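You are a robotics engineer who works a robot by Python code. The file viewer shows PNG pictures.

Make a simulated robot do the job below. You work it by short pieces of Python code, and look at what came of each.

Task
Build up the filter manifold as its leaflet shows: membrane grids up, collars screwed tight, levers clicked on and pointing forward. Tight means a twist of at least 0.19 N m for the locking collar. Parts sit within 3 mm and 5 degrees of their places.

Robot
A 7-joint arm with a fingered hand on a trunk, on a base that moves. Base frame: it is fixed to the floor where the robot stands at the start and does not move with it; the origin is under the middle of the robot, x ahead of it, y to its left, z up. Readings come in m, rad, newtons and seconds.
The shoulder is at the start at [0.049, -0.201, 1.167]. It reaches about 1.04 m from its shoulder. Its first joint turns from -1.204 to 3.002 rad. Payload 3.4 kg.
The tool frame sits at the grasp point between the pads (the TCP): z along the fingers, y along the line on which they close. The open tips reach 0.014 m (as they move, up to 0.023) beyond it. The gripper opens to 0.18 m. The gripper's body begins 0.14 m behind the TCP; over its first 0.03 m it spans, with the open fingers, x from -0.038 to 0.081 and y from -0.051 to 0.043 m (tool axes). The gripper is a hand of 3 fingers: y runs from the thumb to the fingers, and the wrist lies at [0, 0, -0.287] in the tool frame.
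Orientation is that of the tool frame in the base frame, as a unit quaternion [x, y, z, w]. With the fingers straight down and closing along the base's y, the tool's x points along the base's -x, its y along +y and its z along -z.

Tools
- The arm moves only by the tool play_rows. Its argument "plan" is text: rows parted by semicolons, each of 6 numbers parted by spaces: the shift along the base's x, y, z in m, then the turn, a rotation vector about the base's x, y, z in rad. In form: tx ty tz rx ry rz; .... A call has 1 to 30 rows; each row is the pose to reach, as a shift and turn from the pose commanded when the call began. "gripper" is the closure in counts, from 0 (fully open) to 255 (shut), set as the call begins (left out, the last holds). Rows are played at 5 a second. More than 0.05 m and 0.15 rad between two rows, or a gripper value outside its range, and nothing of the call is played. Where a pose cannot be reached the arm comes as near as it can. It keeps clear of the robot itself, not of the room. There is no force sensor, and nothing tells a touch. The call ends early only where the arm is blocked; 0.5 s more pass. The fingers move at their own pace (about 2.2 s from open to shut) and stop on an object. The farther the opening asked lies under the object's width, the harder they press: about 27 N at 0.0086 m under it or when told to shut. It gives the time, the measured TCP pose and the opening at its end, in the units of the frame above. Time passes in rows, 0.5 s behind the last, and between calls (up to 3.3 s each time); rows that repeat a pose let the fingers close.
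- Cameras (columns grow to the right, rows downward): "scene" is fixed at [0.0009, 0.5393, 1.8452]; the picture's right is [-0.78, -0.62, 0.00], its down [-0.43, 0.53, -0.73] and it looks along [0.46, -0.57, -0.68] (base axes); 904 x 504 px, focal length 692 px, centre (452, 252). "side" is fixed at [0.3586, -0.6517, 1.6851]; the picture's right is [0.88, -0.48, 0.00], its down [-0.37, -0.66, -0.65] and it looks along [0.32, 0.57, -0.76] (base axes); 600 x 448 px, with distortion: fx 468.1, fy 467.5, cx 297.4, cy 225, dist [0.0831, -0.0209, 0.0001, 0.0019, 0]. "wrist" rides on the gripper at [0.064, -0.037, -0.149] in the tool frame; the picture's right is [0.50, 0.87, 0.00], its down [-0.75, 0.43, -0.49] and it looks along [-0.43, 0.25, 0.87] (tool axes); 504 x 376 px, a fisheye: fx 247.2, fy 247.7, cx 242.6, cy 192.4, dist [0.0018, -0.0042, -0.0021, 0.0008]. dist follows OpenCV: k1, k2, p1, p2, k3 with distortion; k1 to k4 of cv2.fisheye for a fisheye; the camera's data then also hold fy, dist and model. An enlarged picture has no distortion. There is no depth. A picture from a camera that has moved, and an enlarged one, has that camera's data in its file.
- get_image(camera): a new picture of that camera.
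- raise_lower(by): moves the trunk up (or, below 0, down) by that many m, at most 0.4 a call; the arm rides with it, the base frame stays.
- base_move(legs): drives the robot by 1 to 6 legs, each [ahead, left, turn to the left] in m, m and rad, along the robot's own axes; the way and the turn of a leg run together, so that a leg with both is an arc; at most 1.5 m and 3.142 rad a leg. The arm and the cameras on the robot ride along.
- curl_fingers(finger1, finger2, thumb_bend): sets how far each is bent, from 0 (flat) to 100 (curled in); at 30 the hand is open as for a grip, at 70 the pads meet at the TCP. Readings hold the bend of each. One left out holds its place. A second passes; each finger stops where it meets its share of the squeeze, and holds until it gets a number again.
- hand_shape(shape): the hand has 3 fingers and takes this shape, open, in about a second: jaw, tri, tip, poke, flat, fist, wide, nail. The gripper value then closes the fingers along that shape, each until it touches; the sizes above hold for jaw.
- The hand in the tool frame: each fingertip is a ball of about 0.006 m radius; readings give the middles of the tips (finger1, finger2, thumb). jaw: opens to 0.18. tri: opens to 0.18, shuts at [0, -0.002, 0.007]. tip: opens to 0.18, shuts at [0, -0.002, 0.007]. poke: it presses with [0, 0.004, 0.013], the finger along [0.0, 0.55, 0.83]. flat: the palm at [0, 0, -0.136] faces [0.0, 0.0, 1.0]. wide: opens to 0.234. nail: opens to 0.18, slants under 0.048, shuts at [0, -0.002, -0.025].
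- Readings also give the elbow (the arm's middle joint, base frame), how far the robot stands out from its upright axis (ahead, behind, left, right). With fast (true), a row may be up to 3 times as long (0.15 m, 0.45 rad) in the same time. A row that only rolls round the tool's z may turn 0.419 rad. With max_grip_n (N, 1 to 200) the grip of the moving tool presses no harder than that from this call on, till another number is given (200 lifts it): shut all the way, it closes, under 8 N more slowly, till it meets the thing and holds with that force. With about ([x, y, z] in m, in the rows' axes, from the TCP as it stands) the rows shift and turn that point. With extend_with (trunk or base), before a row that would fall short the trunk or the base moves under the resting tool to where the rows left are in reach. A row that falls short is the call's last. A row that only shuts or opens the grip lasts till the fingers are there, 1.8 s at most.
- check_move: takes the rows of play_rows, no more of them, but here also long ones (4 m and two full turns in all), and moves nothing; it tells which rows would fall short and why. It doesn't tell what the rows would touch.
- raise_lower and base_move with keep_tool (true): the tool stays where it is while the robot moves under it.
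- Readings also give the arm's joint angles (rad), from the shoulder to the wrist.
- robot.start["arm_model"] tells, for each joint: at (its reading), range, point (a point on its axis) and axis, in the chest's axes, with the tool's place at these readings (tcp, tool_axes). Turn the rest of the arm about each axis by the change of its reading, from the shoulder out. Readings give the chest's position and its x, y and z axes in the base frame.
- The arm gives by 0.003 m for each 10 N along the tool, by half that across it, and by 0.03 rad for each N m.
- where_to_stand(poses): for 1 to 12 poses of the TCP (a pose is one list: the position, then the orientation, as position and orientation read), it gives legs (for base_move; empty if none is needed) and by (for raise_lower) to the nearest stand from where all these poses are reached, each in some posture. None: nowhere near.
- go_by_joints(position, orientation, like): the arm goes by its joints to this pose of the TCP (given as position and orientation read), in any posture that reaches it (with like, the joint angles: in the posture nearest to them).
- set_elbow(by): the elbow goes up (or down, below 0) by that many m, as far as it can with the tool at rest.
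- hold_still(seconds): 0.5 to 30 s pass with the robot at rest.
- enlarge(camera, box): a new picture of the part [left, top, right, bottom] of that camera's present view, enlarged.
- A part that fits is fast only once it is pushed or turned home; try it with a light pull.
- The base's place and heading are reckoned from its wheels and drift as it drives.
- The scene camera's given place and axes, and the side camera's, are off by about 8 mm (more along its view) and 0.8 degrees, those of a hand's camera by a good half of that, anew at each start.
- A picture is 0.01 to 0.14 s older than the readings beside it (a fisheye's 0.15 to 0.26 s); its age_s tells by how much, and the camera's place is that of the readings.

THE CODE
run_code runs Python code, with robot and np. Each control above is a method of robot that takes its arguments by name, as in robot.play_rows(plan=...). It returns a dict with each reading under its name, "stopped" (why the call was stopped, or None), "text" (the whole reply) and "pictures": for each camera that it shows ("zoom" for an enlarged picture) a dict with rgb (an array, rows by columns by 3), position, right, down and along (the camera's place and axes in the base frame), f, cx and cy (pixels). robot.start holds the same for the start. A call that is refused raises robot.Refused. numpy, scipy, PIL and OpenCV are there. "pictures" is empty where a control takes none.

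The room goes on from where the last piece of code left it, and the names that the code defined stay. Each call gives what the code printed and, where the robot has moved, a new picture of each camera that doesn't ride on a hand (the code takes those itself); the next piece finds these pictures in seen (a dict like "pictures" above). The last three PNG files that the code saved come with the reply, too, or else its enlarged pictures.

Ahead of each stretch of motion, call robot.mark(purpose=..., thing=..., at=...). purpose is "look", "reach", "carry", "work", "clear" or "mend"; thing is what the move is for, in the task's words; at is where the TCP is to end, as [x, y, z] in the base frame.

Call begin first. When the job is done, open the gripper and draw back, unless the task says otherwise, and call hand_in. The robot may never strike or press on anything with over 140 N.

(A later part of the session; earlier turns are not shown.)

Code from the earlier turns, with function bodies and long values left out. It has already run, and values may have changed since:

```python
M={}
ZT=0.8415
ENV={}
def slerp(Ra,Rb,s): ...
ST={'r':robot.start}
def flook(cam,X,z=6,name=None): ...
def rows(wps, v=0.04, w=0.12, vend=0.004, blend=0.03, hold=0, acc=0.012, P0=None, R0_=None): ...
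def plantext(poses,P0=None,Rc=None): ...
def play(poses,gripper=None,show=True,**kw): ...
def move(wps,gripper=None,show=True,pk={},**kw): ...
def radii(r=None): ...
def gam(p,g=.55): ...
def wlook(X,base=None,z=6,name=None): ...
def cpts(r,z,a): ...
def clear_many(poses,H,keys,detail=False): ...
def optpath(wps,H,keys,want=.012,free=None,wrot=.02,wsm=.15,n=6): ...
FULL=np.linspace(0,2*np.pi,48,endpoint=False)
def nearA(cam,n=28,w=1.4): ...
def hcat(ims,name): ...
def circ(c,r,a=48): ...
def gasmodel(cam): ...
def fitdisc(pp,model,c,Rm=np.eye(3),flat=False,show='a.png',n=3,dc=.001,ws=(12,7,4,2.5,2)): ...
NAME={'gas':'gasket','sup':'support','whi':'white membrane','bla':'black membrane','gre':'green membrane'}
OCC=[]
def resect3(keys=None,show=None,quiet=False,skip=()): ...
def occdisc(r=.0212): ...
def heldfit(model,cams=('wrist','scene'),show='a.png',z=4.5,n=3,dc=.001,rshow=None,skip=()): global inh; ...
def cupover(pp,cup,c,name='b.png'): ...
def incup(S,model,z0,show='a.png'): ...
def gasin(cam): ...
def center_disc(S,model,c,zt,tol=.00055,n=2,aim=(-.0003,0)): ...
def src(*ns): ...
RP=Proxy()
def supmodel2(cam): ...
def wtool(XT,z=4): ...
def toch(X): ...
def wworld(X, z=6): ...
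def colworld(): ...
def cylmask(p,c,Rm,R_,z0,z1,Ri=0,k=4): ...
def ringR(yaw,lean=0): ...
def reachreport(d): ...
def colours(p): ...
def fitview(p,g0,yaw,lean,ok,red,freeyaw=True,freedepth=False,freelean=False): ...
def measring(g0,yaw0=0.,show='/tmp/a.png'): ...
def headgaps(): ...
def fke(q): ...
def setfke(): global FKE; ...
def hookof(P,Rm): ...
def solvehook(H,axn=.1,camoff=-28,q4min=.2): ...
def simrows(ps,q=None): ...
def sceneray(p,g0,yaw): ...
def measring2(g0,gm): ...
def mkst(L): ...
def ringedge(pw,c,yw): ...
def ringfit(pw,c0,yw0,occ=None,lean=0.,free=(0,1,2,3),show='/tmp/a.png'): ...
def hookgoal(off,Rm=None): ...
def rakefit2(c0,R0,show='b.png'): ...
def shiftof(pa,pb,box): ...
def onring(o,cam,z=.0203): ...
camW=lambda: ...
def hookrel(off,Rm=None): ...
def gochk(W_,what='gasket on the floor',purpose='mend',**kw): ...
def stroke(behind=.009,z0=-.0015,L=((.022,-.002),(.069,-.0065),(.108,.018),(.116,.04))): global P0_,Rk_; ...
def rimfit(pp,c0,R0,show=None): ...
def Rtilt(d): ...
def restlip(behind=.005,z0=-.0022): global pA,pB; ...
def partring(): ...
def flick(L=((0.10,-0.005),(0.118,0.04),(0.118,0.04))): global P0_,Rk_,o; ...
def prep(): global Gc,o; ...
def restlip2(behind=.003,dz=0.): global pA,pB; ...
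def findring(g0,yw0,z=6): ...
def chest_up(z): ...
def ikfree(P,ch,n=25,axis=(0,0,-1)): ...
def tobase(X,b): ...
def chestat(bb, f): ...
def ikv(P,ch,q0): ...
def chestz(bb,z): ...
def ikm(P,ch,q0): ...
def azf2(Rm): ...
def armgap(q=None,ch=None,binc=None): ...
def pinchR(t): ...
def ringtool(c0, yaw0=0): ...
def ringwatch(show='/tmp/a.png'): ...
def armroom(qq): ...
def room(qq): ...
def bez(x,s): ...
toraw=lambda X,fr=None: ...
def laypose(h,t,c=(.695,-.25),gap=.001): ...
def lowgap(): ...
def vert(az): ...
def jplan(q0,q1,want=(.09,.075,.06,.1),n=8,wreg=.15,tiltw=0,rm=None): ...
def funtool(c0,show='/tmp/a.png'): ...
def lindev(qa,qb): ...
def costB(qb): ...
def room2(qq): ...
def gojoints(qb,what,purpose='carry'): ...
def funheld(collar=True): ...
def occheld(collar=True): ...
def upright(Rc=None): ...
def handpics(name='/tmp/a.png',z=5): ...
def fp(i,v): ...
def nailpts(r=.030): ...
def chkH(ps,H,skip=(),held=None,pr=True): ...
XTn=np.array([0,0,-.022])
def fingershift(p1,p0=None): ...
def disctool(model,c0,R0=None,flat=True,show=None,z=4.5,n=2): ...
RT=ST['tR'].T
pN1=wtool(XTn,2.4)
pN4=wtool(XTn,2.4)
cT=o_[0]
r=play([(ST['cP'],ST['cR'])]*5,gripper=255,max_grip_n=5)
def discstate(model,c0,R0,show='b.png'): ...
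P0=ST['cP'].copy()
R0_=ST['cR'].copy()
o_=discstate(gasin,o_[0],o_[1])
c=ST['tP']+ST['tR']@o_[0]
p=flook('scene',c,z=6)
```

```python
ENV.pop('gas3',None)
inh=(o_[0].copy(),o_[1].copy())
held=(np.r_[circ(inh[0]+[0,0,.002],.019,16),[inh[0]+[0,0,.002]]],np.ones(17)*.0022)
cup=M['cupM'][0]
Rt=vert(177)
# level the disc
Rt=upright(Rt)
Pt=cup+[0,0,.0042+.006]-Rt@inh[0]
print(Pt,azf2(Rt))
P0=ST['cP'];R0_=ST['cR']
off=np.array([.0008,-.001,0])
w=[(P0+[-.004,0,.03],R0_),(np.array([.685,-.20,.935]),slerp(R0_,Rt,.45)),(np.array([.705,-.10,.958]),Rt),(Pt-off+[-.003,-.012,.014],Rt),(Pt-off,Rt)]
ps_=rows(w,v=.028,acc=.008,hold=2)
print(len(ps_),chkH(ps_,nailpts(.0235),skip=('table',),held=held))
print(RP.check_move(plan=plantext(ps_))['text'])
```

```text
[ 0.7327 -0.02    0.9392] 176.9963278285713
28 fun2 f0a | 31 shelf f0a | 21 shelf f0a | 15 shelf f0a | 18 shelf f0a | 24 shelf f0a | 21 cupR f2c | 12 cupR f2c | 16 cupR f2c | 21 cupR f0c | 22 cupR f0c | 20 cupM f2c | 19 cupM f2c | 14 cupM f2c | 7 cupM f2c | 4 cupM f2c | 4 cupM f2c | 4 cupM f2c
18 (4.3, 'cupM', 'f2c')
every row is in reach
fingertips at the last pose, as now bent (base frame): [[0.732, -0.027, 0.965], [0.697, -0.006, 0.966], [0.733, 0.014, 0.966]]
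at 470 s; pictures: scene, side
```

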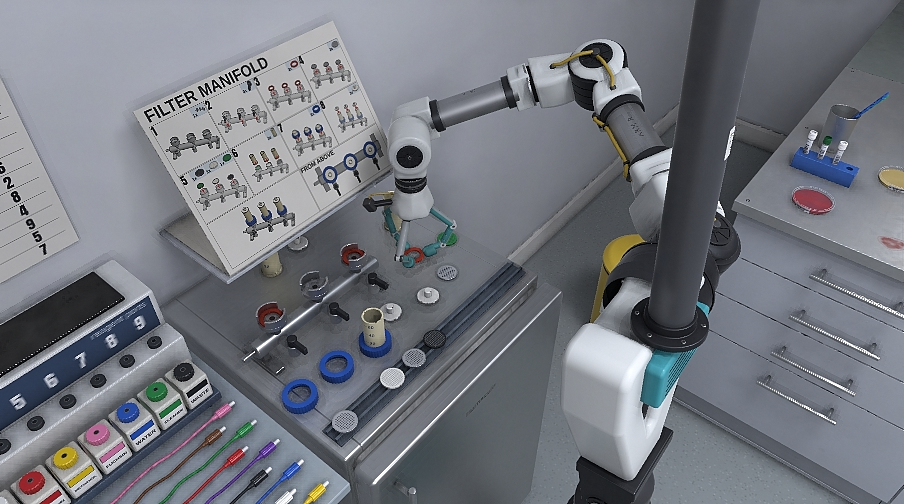

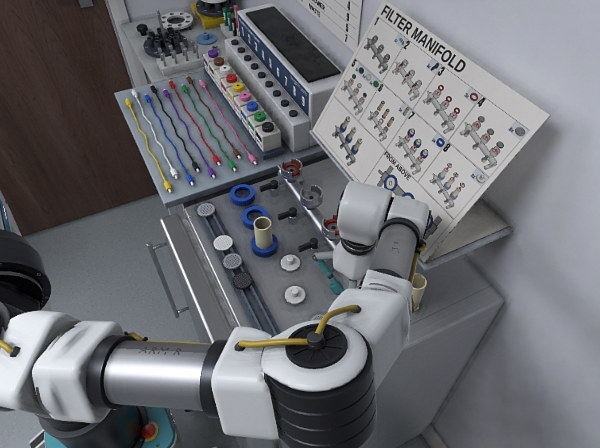

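```python
w=[(P0+[-.005,0,.035],R0_),(np.array([.678,-.205,.943]),slerp(R0_,Rt,.45)),(np.array([.70,-.10,.96]),Rt),(Pt-off+[-.003,-.012,.016],Rt),(Pt-off+[0,0,.001],Rt)]
ps_=rows(w,v=.028,acc=.008,hold=2)
print(len(ps_),chkH(ps_,nailpts(.0235),skip=('table',),held=held))
RP.mark(purpose='carry',thing='gasket into cup M',at=[float(v) for v in Pt-[0,0,.006]])
play(ps_)
o_=discstate(gasin,o_[0],o_[1],show=None);inh=(o_[0].copy(),o_[1].copy())
occdisc()
c,Rm,pp=heldfit(gasmodel,n=2,dc=.0006);print('to cup mm',((c-cup)*1000).round(1));cupover(pp,cup,c)
```

```text
28 fun2 f0a | 31 shelf f0a | 22 shelf f0a | 16 shelf f0a | 20 shelf f0a | 28 shelf f0a | 36 shelf f0a | 24 cupR f2c | 18 cupR f2c | 21 cupR f2c | 24 cupR f0c | 24 cupR f0c | 22 cupM f2c | 21 cupM f2c | 15 cupM f2c | 8 cupM f2c | 5 cupM f2c | 5 cupM f2c | 5 cupM f2c
19 (5.3, 'cupM', 'f2c')
t 473.8 stop None P [ 0.732  -0.0189  0.9411] open 0.0366 bend [67.0, 68.0, 48.0] q [2.06, 0.22, -2.09, 1.24, -1.06, 1.31, -0.13] | err mm [0.1 0.1 0.9] deg [ 0.27 -0.16  0.02]
t 473.8 disc in tool [ -0.6  -1.3 -22. ] tilt deg [0.9 0.5] (46, 0.98) | tips over top [2.4 3.1 4.6] radius [25.  23.1 22.6] 0.0366
resect 0.70 ['lid1 46/48', 'cupM 19/34', 'cupR 19/35', 'black 46/48', 'sup1 31/48', 'cupL 18/31', 'green 47/48', 'sup3 1/34'] true-cmd mm [ 0.2 -0.1 -0.4] deg [0.03 0.05 0.1 ] true-read [ 0.1 -0.2 -1.3]
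c [ 0.732  -0.018   0.9617] yaw -55.0 tilt(axis xy deg) [0.3 0.5] (164, 0.94)
in hand [-0.0007 -0.0011 -0.0218]
to cup mm [-1.   0.7 10.3]
at 474 s; pictures: scene, side, a.png, b.png
```

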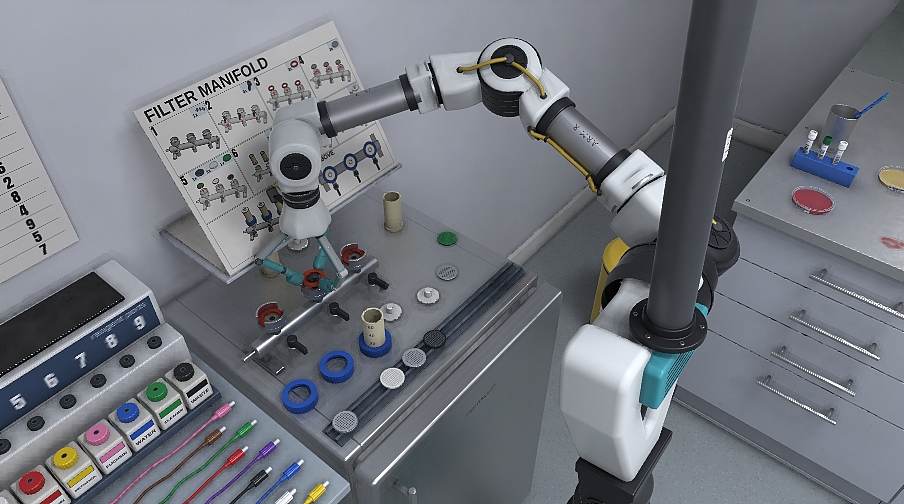

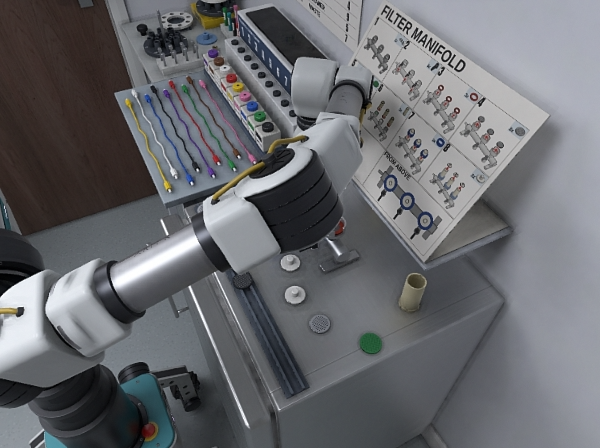

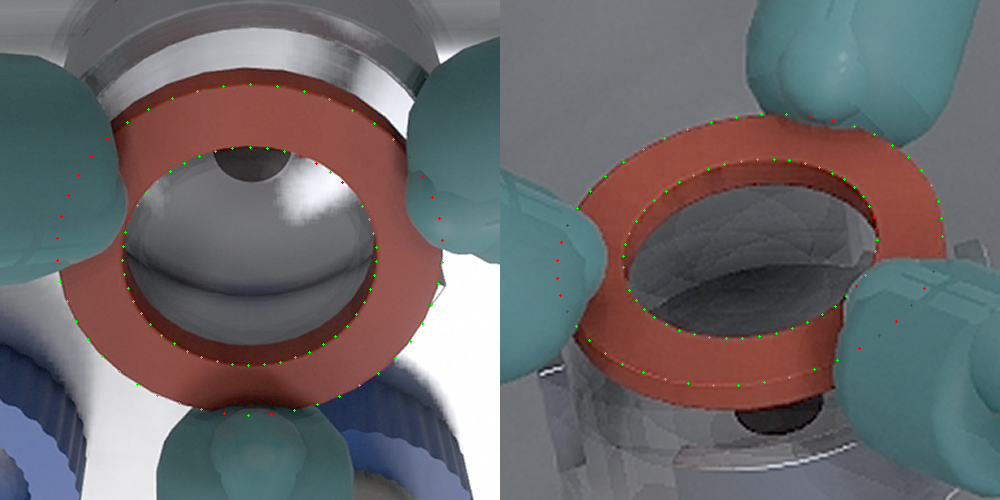

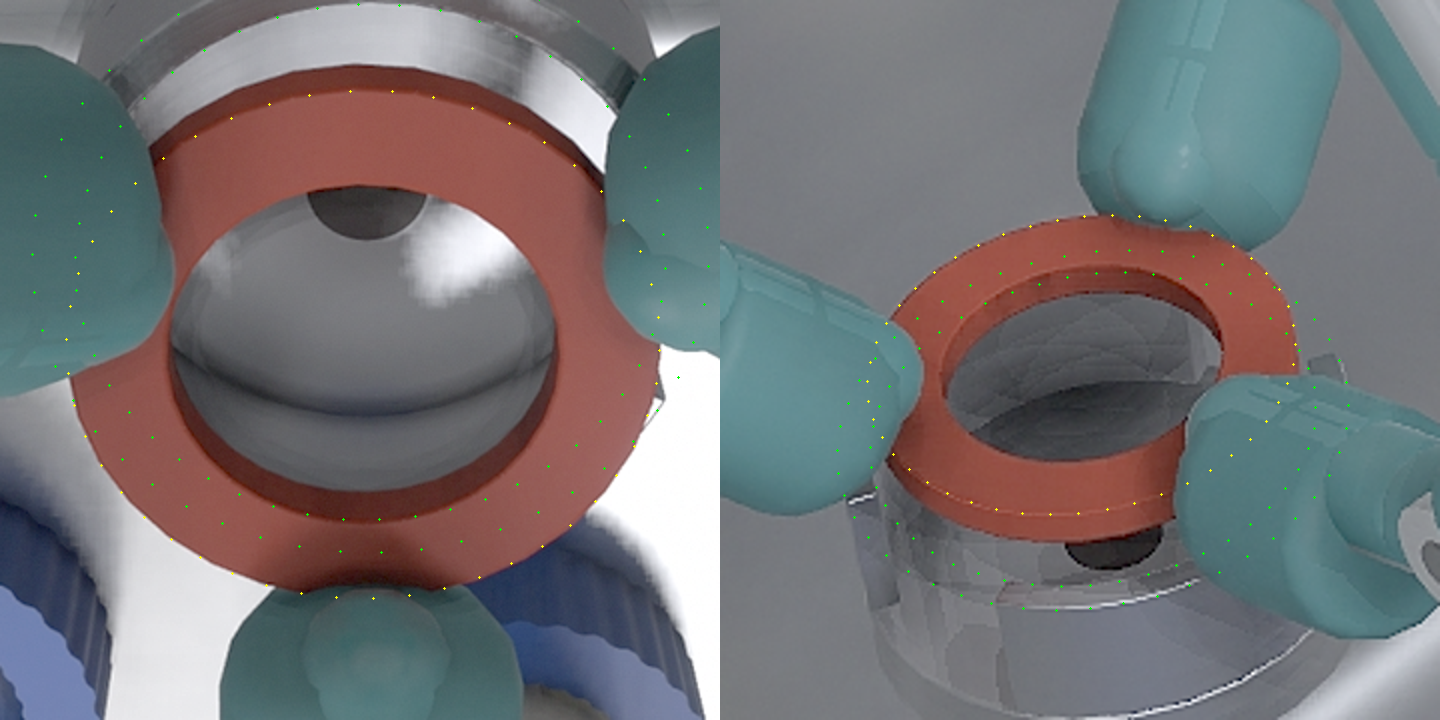

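```python
c,e=center_disc('M',gasmodel,c,.0048,n=1,aim=(-.0001,0));print(e)
```

```text
resect 0.70 ['cupM 13/36', 'lid1 45/48', 'cupR 20/39', 'cupL 19/37', 'black 48/48', 'green 47/48', 'white 29/34', 'sup3 0/26'] true-cmd mm [-0.5 -0.6  0.6] deg [ 0.04 -0.02  0.1 ] true-read [-0.9  2.4 -0.3]
c [ 0.7318 -0.0194  0.9572] yaw -55.1 tilt(axis xy deg) [-0.9 -0.5] (164, 0.96)
in hand [-0.0009 -0.0009 -0.0219]
t 474.9 to cup mm [-1.2 -0.7  5.9]
0.0012416712757600393
at 475 s; pictures: scene, side, a.png, b.png
```

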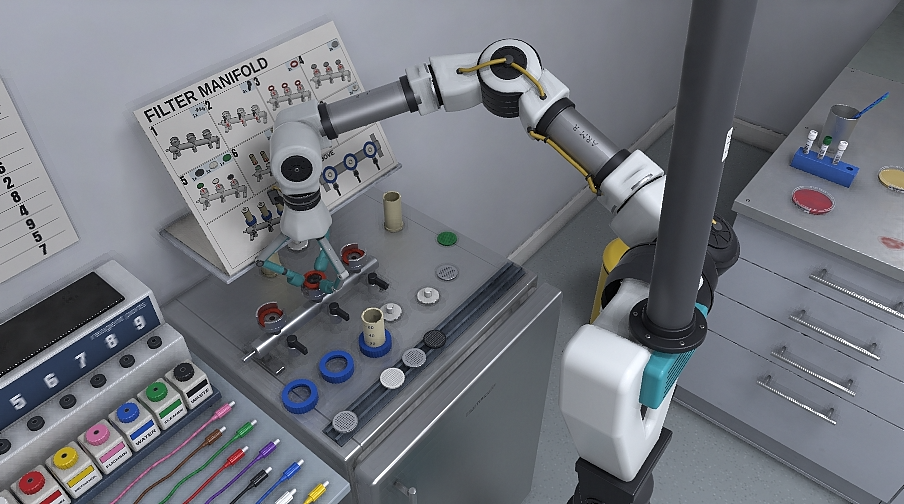

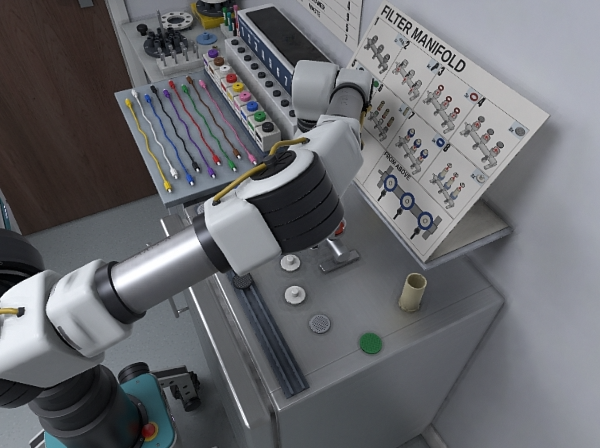

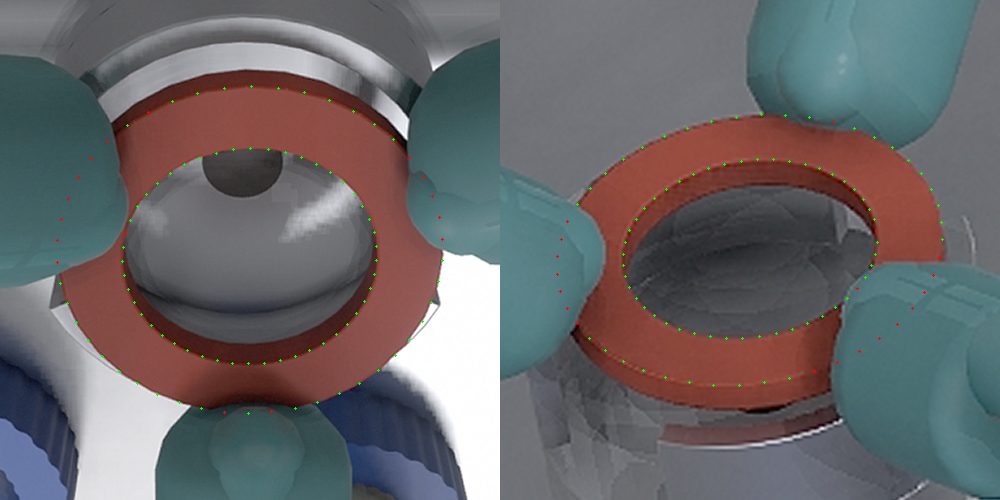

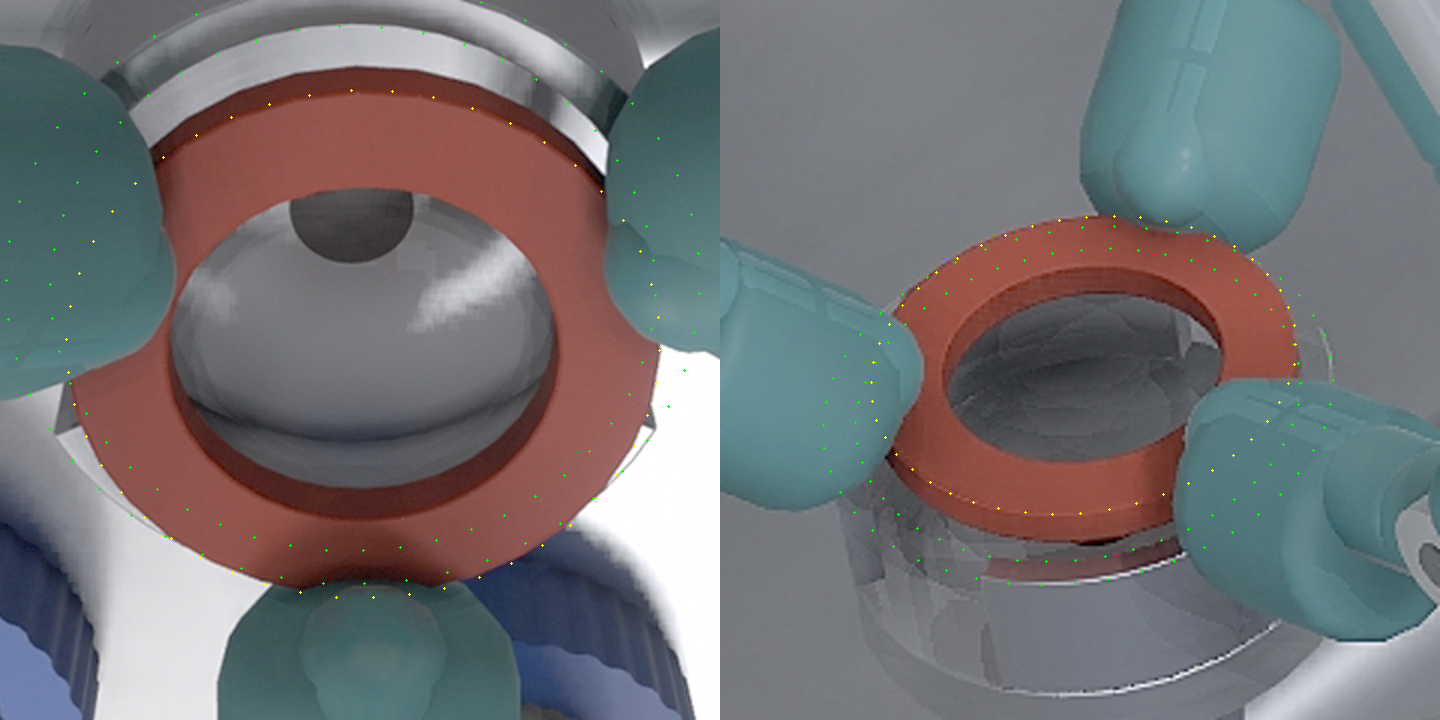

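```python
c,e=center_disc('M',gasmodel,c,.0048,n=1,aim=(.0001,-.0001));print(e)
```

```text
resect 0.72 ['cupM 15/49', 'lid1 44/48', 'cupR 19/35', 'black 48/48', 'cupL 16/32', 'green 47/48', 'white 29/30', 'sup1 14/31'] true-cmd mm [-0.1 -0.9  0.3] deg [0.08 0.04 0.11] true-read [-0.9  0.7 -0.2]
c [ 0.7334 -0.0192  0.9558] yaw -55.0 tilt(axis xy deg) [-1.  -0.6] (164, 0.77)
in hand [-0.0009 -0.0009 -0.0219]
t 475.6 to cup mm [ 0.5 -0.4  4.5]
0.0005283301957373373
at 476 s; pictures: scene, side, a.png, b.png
```

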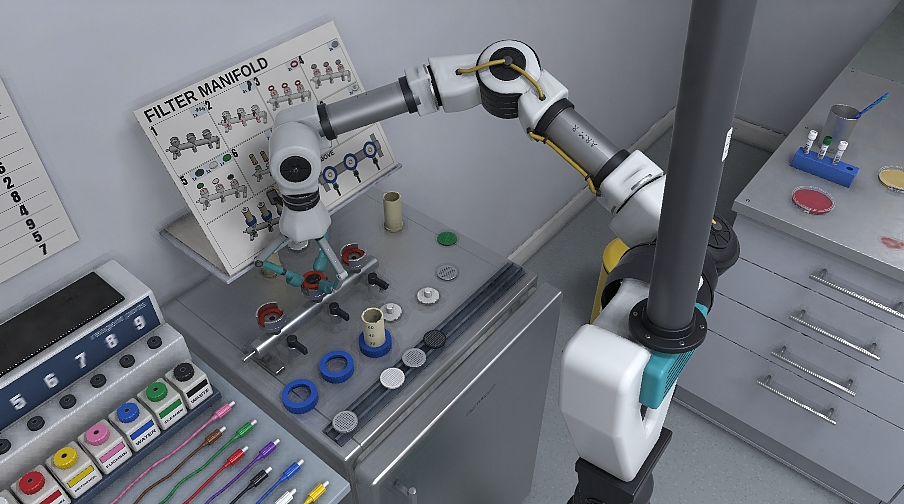

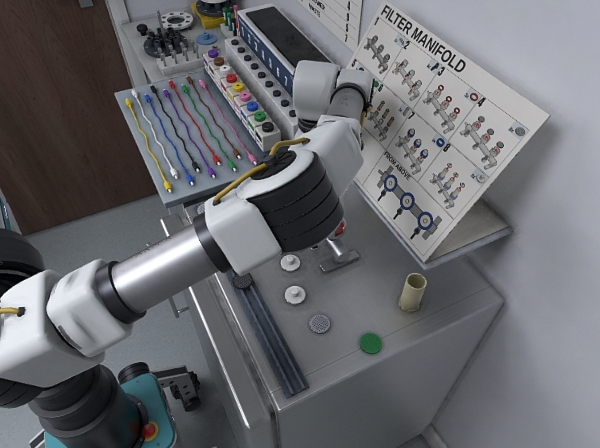

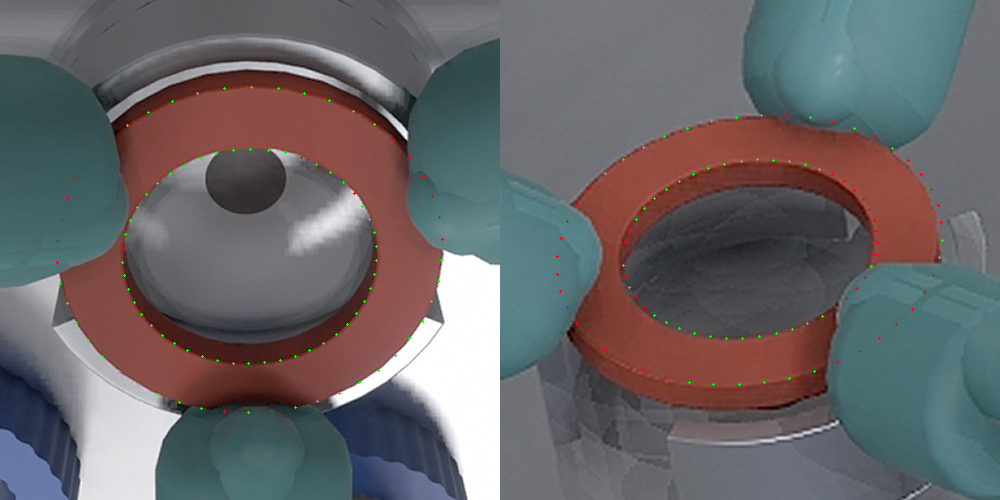

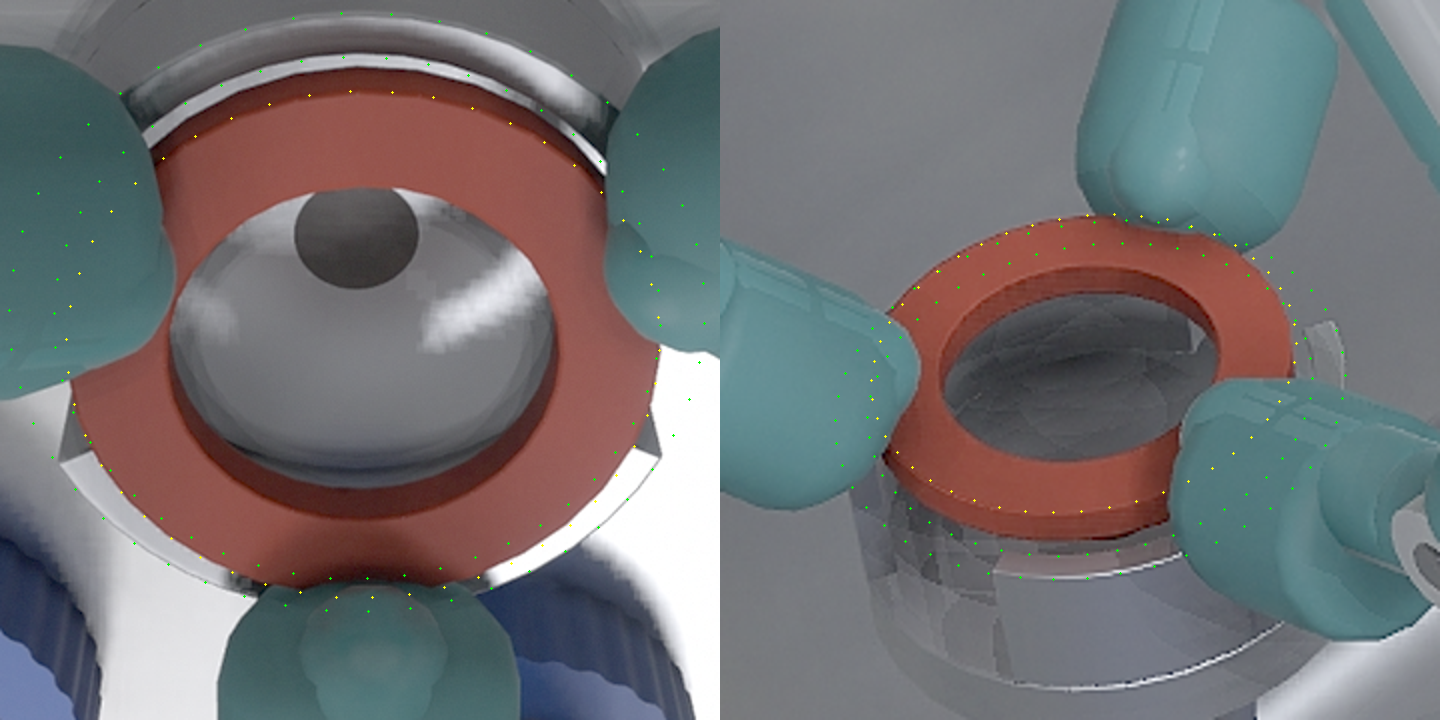

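```python
move([(ST['cP']+[-.0004,.0001,-.001],ST['cR'])],v=.003,acc=.003,vend=.002,hold=0)
RP.mark(purpose='clear',thing='gasket in cup M',at=[float(v) for v in ST['cP']])
play([(ST['cP'],ST['cR'])],gripper=187)
print(ST['r']['fingertips']);OCC[:]=[]
o=incup('M',gasmodel,-.0118,show='c.png')
handpics('/tmp/a.png',6)
```

```text
t 475.9 stop None P [ 0.7347 -0.0206  0.934 ] open 0.0373 bend [67.0, 68.0, 48.0] q [2.05, 0.22, -2.09, 1.24, -1.06, 1.3, -0.14] | err mm [ 1.1 -1.6  1.4] deg [ 0.27 -0.16  0.02]
t 477.3 stop None P [ 0.735  -0.0201  0.9336] open 0.0475 bend [64.0, 63.0, 48.0] q [2.05, 0.22, -2.09, 1.24, -1.06, 1.3, -0.13] | err mm [ 1.4 -1.1  1. ] deg [ 0.27 -0.16  0.02]
[[0.0255, 0.0149, -0.0249], [-0.026, 0.0142, -0.0241], [-0.0002, -0.0304, -0.0246]]
resect 0.74 ['cupM 38/68', 'lid1 46/48', 'cupR 13/36', 'black 47/48', 'green 44/48', 'cupL 14/26', 'sup1 21/37', 'white 29/31'] true-cmd mm [ 0.5 -0.9  0.9] deg [0.09 0.03 0.09] true-read [-0.8  0.2 -0.1]
in cup M [  0.8   0.2 -12. ] c [ 0.7337 -0.0185  0.9394] yaw -0.0 tilt(axis xy deg) [0.5 0.2] (157, 0.87)
at 477 s; pictures: scene, side, c.png, a.png
```

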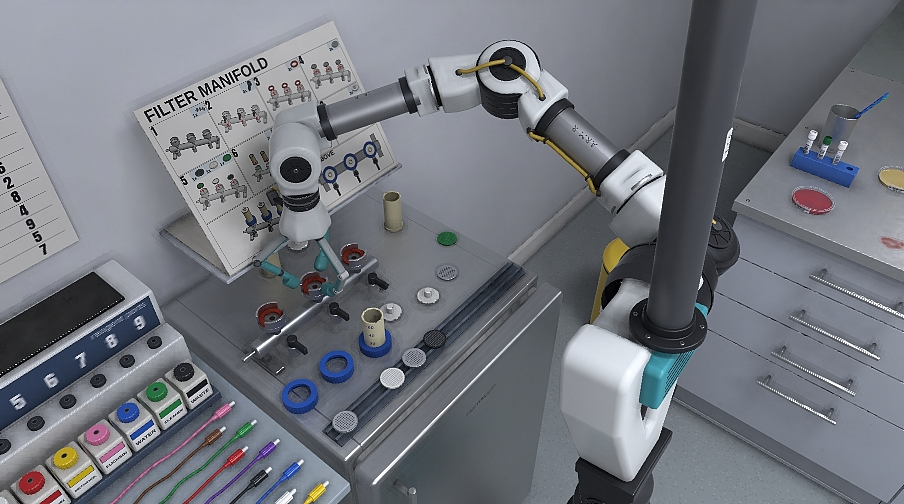

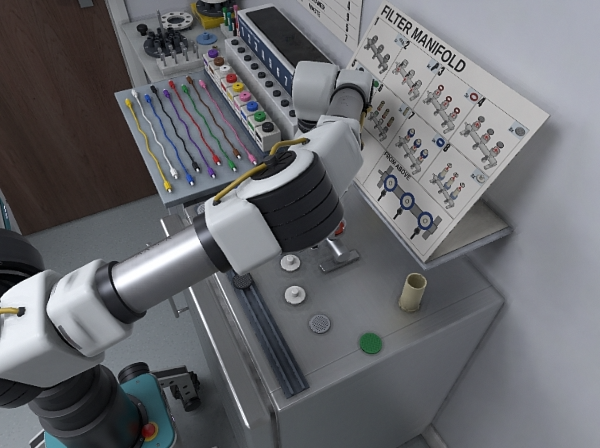

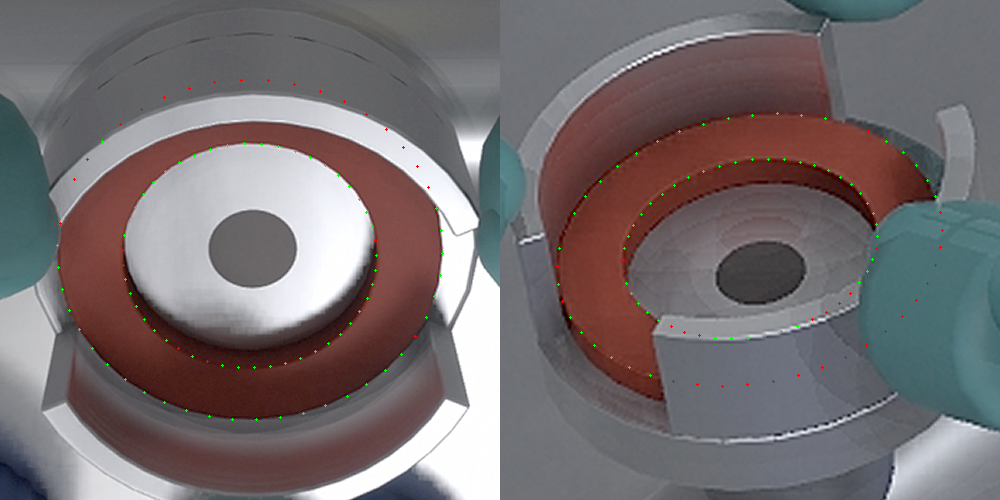

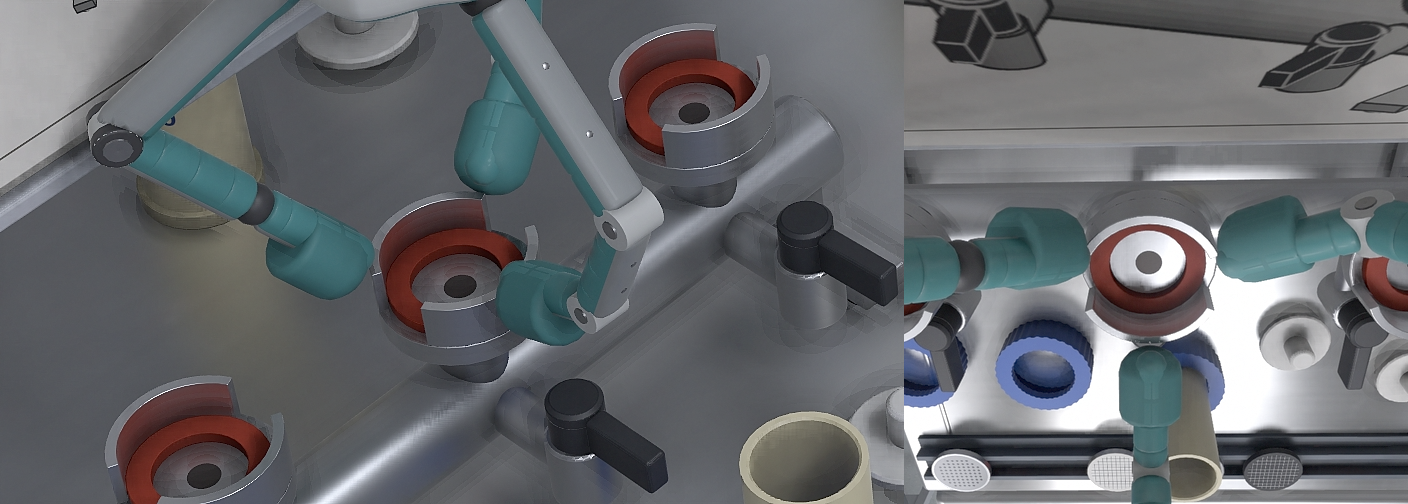

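```python
import inspect
print(ENV['rail'], getattr(ENV['rail'],'__defaults__',None), ENV['rail'].__closure__ and [c.cell_contents for c in ENV['rail'].__closure__])
for k in M: print(k,np.round(M[k][0],4),M[k][1])
hcat([gam(flook('scene',M['sup2'][0],6),.7),gam(flook('scene',M['sup1'][0],6),.7)],'/tmp/a.png')
hcat([gam(wlook(M['sup1'][0],z=6),.8),gam(wlook(M['black'][0],z=6),.8)],'/tmp/b.png')
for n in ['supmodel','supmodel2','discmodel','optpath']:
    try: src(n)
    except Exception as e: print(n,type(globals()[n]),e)
```

```text
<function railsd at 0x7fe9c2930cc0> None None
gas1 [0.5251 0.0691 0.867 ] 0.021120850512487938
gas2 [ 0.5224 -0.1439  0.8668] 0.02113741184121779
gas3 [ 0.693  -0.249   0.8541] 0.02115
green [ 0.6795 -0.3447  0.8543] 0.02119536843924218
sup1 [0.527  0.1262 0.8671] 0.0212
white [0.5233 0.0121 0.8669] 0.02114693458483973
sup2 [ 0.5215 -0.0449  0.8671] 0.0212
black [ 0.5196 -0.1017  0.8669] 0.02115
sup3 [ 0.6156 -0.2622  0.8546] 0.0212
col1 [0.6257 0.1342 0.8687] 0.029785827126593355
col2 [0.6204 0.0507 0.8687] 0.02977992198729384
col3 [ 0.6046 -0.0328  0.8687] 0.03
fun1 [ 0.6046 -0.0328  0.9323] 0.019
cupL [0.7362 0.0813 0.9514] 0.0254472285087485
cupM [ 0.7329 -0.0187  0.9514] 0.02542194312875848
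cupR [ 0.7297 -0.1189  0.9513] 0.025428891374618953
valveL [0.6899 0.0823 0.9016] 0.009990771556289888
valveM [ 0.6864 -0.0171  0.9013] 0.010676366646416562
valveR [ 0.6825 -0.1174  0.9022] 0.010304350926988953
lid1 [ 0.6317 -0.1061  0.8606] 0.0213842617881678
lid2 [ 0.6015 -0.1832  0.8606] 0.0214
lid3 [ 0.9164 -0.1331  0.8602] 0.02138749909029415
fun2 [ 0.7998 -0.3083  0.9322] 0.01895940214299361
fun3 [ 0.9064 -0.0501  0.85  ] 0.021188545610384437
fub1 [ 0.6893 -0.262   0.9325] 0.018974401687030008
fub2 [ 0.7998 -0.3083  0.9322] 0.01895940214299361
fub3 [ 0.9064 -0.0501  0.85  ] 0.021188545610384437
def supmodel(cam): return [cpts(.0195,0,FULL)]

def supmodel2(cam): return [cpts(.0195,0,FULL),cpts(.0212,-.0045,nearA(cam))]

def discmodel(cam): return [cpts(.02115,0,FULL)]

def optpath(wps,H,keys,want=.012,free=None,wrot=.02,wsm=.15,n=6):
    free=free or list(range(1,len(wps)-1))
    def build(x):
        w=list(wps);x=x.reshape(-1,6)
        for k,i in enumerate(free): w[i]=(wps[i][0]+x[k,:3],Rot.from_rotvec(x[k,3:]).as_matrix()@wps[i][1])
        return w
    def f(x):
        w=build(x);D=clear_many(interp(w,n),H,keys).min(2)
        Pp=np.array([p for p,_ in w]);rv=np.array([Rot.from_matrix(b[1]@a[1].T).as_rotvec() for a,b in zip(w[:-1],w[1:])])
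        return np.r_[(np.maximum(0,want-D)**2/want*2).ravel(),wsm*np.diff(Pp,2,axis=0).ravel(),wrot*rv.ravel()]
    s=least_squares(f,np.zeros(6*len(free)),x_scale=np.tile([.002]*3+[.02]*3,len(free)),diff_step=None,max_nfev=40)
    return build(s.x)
at 477 s; pictures: a.png, b.png
```

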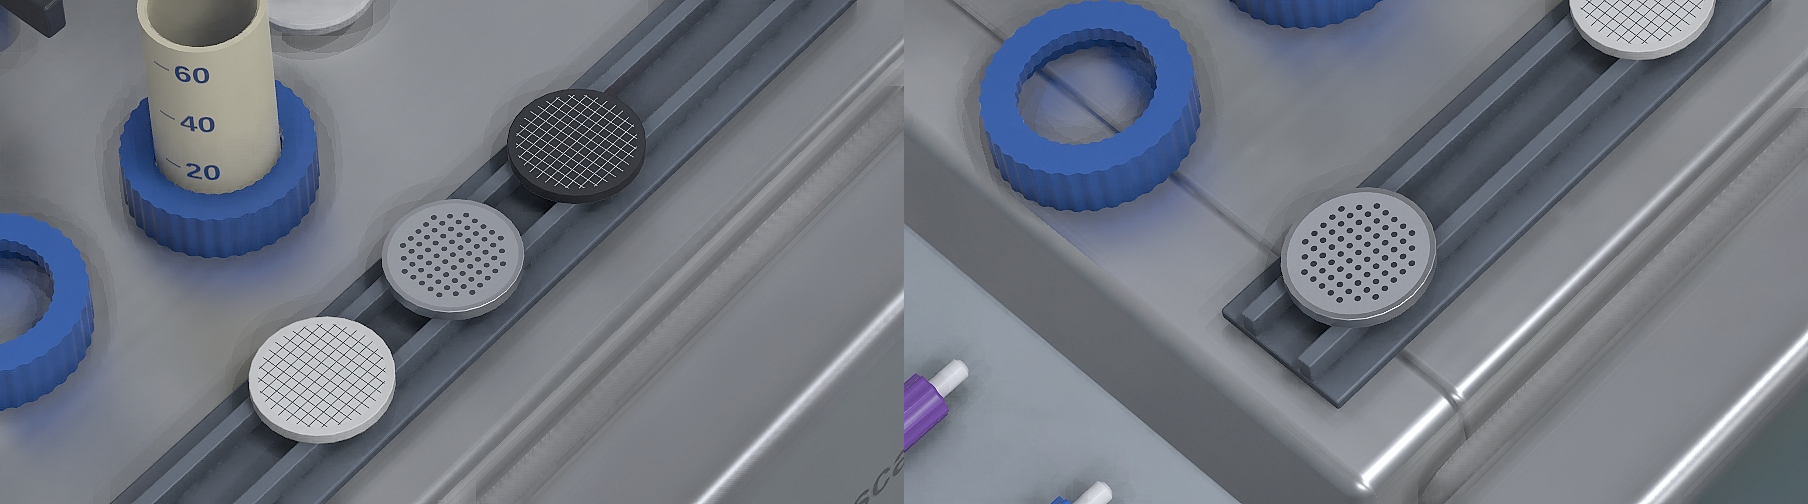

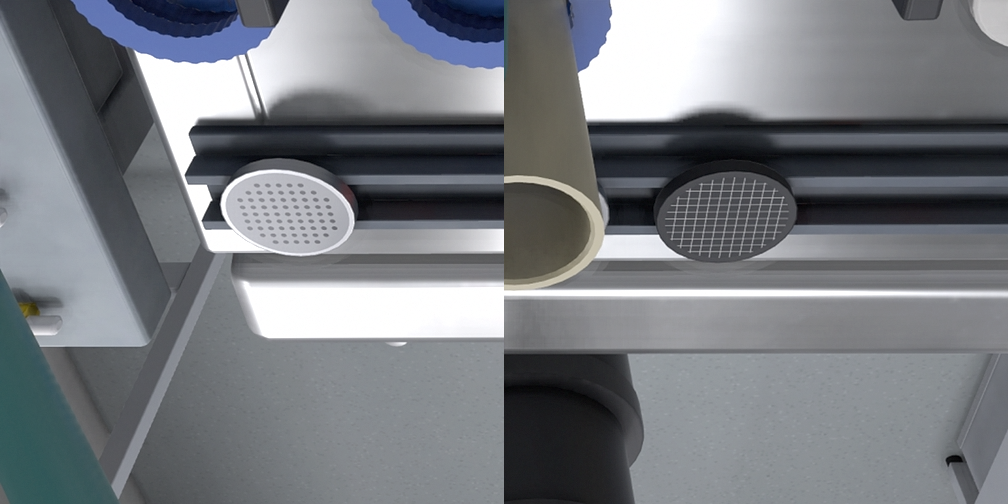

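```python
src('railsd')
for k in ('sup1','sup2','white','black'):
    c=M[k][0]
    xs=np.arange(-.03,.0301,.001)
    d=np.array([ENV['rail'](np.array([[c[0]+x,c[1],0.8620]]))[0] for x in xs])
    print(k,(xs[d<=0]*1000).round(0))
for k in ('sup1','sup2','white','black'):
    c=M[k][0]
    for az in (170,178,186):
        P=np.array([c[0],c[1],c[2]+.0025-.025]);print(k,az,clear_many([(P,vert(az))],nailpts(.030),[n for n in ENV if n not in (k,'table','rail')],True),clear_many([(P,vert(az))],nailpts(.030),['rail'],True))
```

```text
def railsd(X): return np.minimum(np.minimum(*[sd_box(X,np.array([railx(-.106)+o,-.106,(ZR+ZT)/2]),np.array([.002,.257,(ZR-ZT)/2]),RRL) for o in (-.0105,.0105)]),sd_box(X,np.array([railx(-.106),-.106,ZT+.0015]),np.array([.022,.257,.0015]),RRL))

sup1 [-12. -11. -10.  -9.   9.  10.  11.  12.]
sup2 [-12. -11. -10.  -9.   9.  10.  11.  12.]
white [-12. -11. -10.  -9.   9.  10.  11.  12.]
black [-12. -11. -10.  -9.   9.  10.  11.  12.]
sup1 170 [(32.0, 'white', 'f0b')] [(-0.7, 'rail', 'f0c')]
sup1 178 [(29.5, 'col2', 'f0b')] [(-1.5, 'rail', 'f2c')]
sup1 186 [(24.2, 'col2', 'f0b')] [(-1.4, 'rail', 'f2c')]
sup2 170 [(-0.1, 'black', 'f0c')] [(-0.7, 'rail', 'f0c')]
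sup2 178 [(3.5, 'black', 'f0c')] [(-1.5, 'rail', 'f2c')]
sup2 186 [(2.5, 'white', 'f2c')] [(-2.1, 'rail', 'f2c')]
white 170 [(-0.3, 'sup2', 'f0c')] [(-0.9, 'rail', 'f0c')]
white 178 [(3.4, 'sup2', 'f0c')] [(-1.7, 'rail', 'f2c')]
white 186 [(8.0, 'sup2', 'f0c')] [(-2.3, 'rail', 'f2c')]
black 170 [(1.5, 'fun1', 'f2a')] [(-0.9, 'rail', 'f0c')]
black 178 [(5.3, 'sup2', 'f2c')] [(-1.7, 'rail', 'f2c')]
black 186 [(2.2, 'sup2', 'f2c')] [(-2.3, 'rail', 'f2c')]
at 477 s; pictures: none, as the robot has not moved
```

```python
OFF=np.array([.0002,-.0006,.0003])
def nailtarget(c,az,over=.0022): return np.array([c[0],c[1],c[2]+over-.0245]),vert(az)
def nail_reach(k,model,az=178,hov=.010,go=True,via=None):
    Pg,Rg=nailtarget(M[k][0],az);P0=ST['cP'];R0_=ST['cR']
    dirn=(Pg-P0)*[1,1,0];L=np.linalg.norm(dirn);dirn/=L;H=Pg-OFF+[0,0,hov]
    w=[(P0+[-.004,0,.014],R0_),(np.array([*(P0+dirn*L*.45)[:2],P0[2]+.006]),slerp(R0_,Rg,.5)),(H-dirn*.015+[0,0,.035],Rg),(H,Rg)] if via is None else via+[(H,Rg)]
    w=optpath(w,nailpts(.030),[n for n in ENV if n not in ('wall',)],want=.022,free=list(range(1,len(w)-1)),n=4)
    ps_=rows(w,v=.04,hold=1);m=chkH(ps_,nailpts(.030))
    r=RP.check_move(plan=plantext(ps_))['text'].split('\n')[0];print(r)
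    if go and m[0]>3 and r.startswith('every'):
        RP.mark(purpose='reach',thing=NAME[k[:3]],at=[float(v) for v in Pg]);play(ps_)
        resect3();X=M[k][0];pp=[wlook(X,z=4.5),flook('scene',X)];o=fitdisc(pp,model,X,flat=True,show='b.png');print('moved mm',((o[0]-X)*1000).round(1));return o
o=nail_reach('sup1',supmodel2)
```

```text
9 cupM f2c | 15 cupM f0c | 23 cupM f0c | 40 cupM f0c | 36 levL f2c | 37 fun1 f0b | 42 fun1 f0b | 27 sup1 f1c | 15 sup1 f1c | 9 sup1 f1c | 7 sup1 f2c | 7 sup1 f2c
every row is in reach
t 480.3 stop None P [0.5274 0.1262 0.8557] open 0.0479 bend [63.0, 64.0, 48.0] q [2.08, -0.09, -2.08, 1.58, -1.11, 1.07, 0.44] | err mm [ 0.6 -0.6  1.2] deg [-0.15  0.28 -0.26]
resect 0.48 ['sup1 14/48', 'sup2 16/48', 'black 43/48', 'white 5/20'] true-cmd mm [-1.7 -0.8 -1. ] deg [-0.72  0.24 -0.12] true-read [-2.3 -0.2 -2.2]
c [0.5278 0.1253 0.8696] yaw 0.0 tilt(axis xy deg) [ 0. -0.] (104, 0.63)
moved mm [ 0.8 -0.9  2.5]
at 480 s; pictures: scene, side, b.png
```

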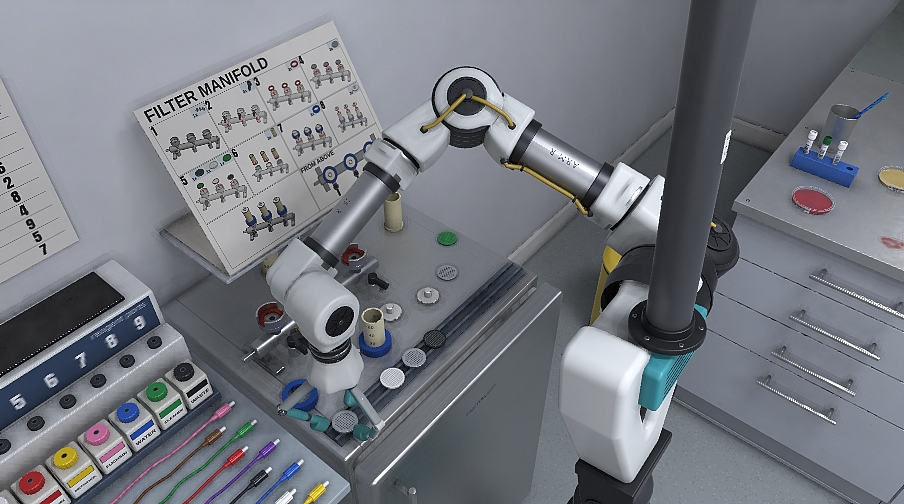

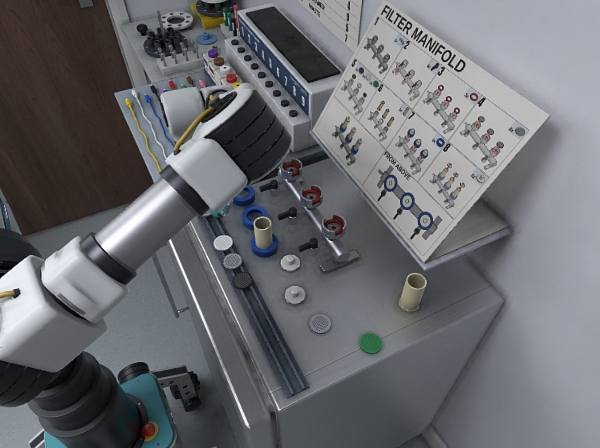

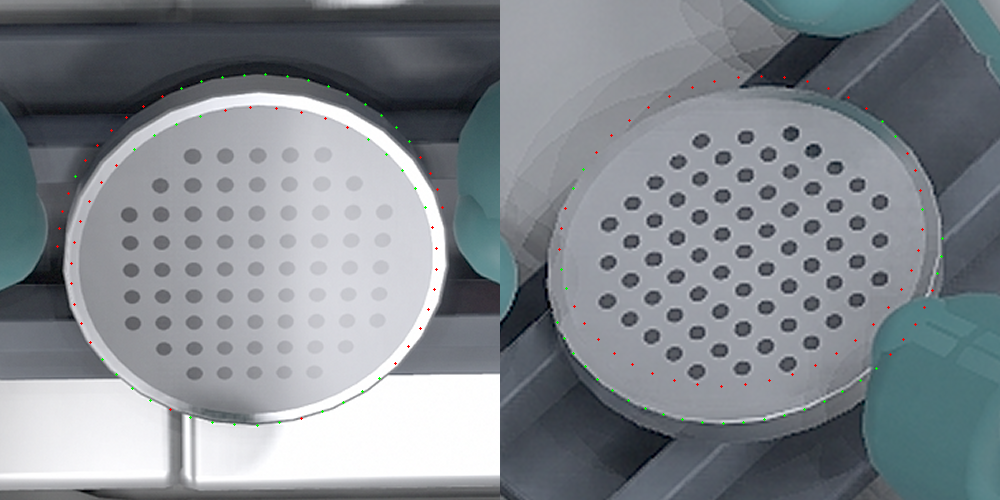

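```python
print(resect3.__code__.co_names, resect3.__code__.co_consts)
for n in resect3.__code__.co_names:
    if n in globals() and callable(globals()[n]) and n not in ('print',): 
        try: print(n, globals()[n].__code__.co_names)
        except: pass
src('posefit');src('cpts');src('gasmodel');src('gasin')
def supmodel3(cam): return [cpts(.0195,0,FULL),cpts(.02115,-.0002,FULL),cpts(.02115,-.0042,nearA(cam))]
X=M['sup1'][0];cT=ST['R'].T@(X-ST['P']);print(cT)
o_=discstate(supmodel3,cT,ST['cR'].T)
```

```text
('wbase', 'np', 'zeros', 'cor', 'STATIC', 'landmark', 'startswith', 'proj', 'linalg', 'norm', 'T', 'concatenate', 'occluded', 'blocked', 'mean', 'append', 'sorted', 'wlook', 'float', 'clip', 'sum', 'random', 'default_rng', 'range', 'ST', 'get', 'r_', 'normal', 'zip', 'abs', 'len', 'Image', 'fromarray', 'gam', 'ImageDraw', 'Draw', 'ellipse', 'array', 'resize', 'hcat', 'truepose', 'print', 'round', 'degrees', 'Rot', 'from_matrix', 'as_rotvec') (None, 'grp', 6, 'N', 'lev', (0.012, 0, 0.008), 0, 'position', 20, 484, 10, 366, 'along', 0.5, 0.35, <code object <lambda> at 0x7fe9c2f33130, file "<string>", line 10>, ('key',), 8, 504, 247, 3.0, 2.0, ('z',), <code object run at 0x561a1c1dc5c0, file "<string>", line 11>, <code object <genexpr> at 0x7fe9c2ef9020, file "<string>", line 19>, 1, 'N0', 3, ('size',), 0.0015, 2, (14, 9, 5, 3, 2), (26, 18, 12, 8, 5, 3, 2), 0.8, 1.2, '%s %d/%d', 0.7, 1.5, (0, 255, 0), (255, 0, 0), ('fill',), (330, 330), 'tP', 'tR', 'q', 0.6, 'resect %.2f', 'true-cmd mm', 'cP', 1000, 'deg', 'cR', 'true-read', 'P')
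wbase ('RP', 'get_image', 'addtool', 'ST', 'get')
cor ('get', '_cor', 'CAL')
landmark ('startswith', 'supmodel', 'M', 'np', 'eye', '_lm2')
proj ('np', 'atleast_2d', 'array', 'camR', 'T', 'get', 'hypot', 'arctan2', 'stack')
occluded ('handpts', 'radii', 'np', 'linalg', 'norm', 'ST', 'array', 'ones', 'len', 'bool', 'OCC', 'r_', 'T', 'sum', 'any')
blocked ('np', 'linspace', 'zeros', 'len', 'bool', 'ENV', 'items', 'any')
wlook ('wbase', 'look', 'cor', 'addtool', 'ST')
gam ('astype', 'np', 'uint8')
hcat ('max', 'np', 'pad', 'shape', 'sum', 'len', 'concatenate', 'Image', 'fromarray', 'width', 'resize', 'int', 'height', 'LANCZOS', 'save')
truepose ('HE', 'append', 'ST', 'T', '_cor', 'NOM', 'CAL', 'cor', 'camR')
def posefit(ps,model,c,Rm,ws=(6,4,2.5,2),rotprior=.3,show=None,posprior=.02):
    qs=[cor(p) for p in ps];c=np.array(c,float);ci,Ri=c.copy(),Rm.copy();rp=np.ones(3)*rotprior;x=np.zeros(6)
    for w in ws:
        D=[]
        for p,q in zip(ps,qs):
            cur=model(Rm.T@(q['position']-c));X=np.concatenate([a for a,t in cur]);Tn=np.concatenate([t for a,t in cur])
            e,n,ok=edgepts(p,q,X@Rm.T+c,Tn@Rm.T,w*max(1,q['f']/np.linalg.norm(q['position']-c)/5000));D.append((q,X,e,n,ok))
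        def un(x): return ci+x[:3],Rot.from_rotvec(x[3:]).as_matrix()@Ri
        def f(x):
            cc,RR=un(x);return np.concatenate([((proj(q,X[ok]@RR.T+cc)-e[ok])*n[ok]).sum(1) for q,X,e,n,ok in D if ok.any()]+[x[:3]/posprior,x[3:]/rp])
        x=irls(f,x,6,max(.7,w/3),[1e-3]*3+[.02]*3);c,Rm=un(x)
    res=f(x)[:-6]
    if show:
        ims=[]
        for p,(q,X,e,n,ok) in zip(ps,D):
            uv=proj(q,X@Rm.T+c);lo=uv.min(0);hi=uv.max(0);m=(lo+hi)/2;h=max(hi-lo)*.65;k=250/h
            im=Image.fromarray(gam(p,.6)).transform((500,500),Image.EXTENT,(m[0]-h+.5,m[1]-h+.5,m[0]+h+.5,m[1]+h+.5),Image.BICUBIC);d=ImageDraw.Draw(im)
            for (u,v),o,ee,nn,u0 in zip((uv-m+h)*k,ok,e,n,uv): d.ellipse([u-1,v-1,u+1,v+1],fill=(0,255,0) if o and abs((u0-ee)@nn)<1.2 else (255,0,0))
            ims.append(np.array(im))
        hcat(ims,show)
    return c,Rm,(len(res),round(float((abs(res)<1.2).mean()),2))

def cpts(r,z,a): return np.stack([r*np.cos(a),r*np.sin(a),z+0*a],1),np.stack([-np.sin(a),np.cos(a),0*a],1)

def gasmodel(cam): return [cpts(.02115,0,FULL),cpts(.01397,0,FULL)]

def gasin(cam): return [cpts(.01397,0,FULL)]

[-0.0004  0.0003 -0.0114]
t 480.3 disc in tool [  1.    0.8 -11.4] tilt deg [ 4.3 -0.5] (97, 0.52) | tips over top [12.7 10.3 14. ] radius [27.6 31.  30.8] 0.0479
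at 480 s; pictures: b.png
```

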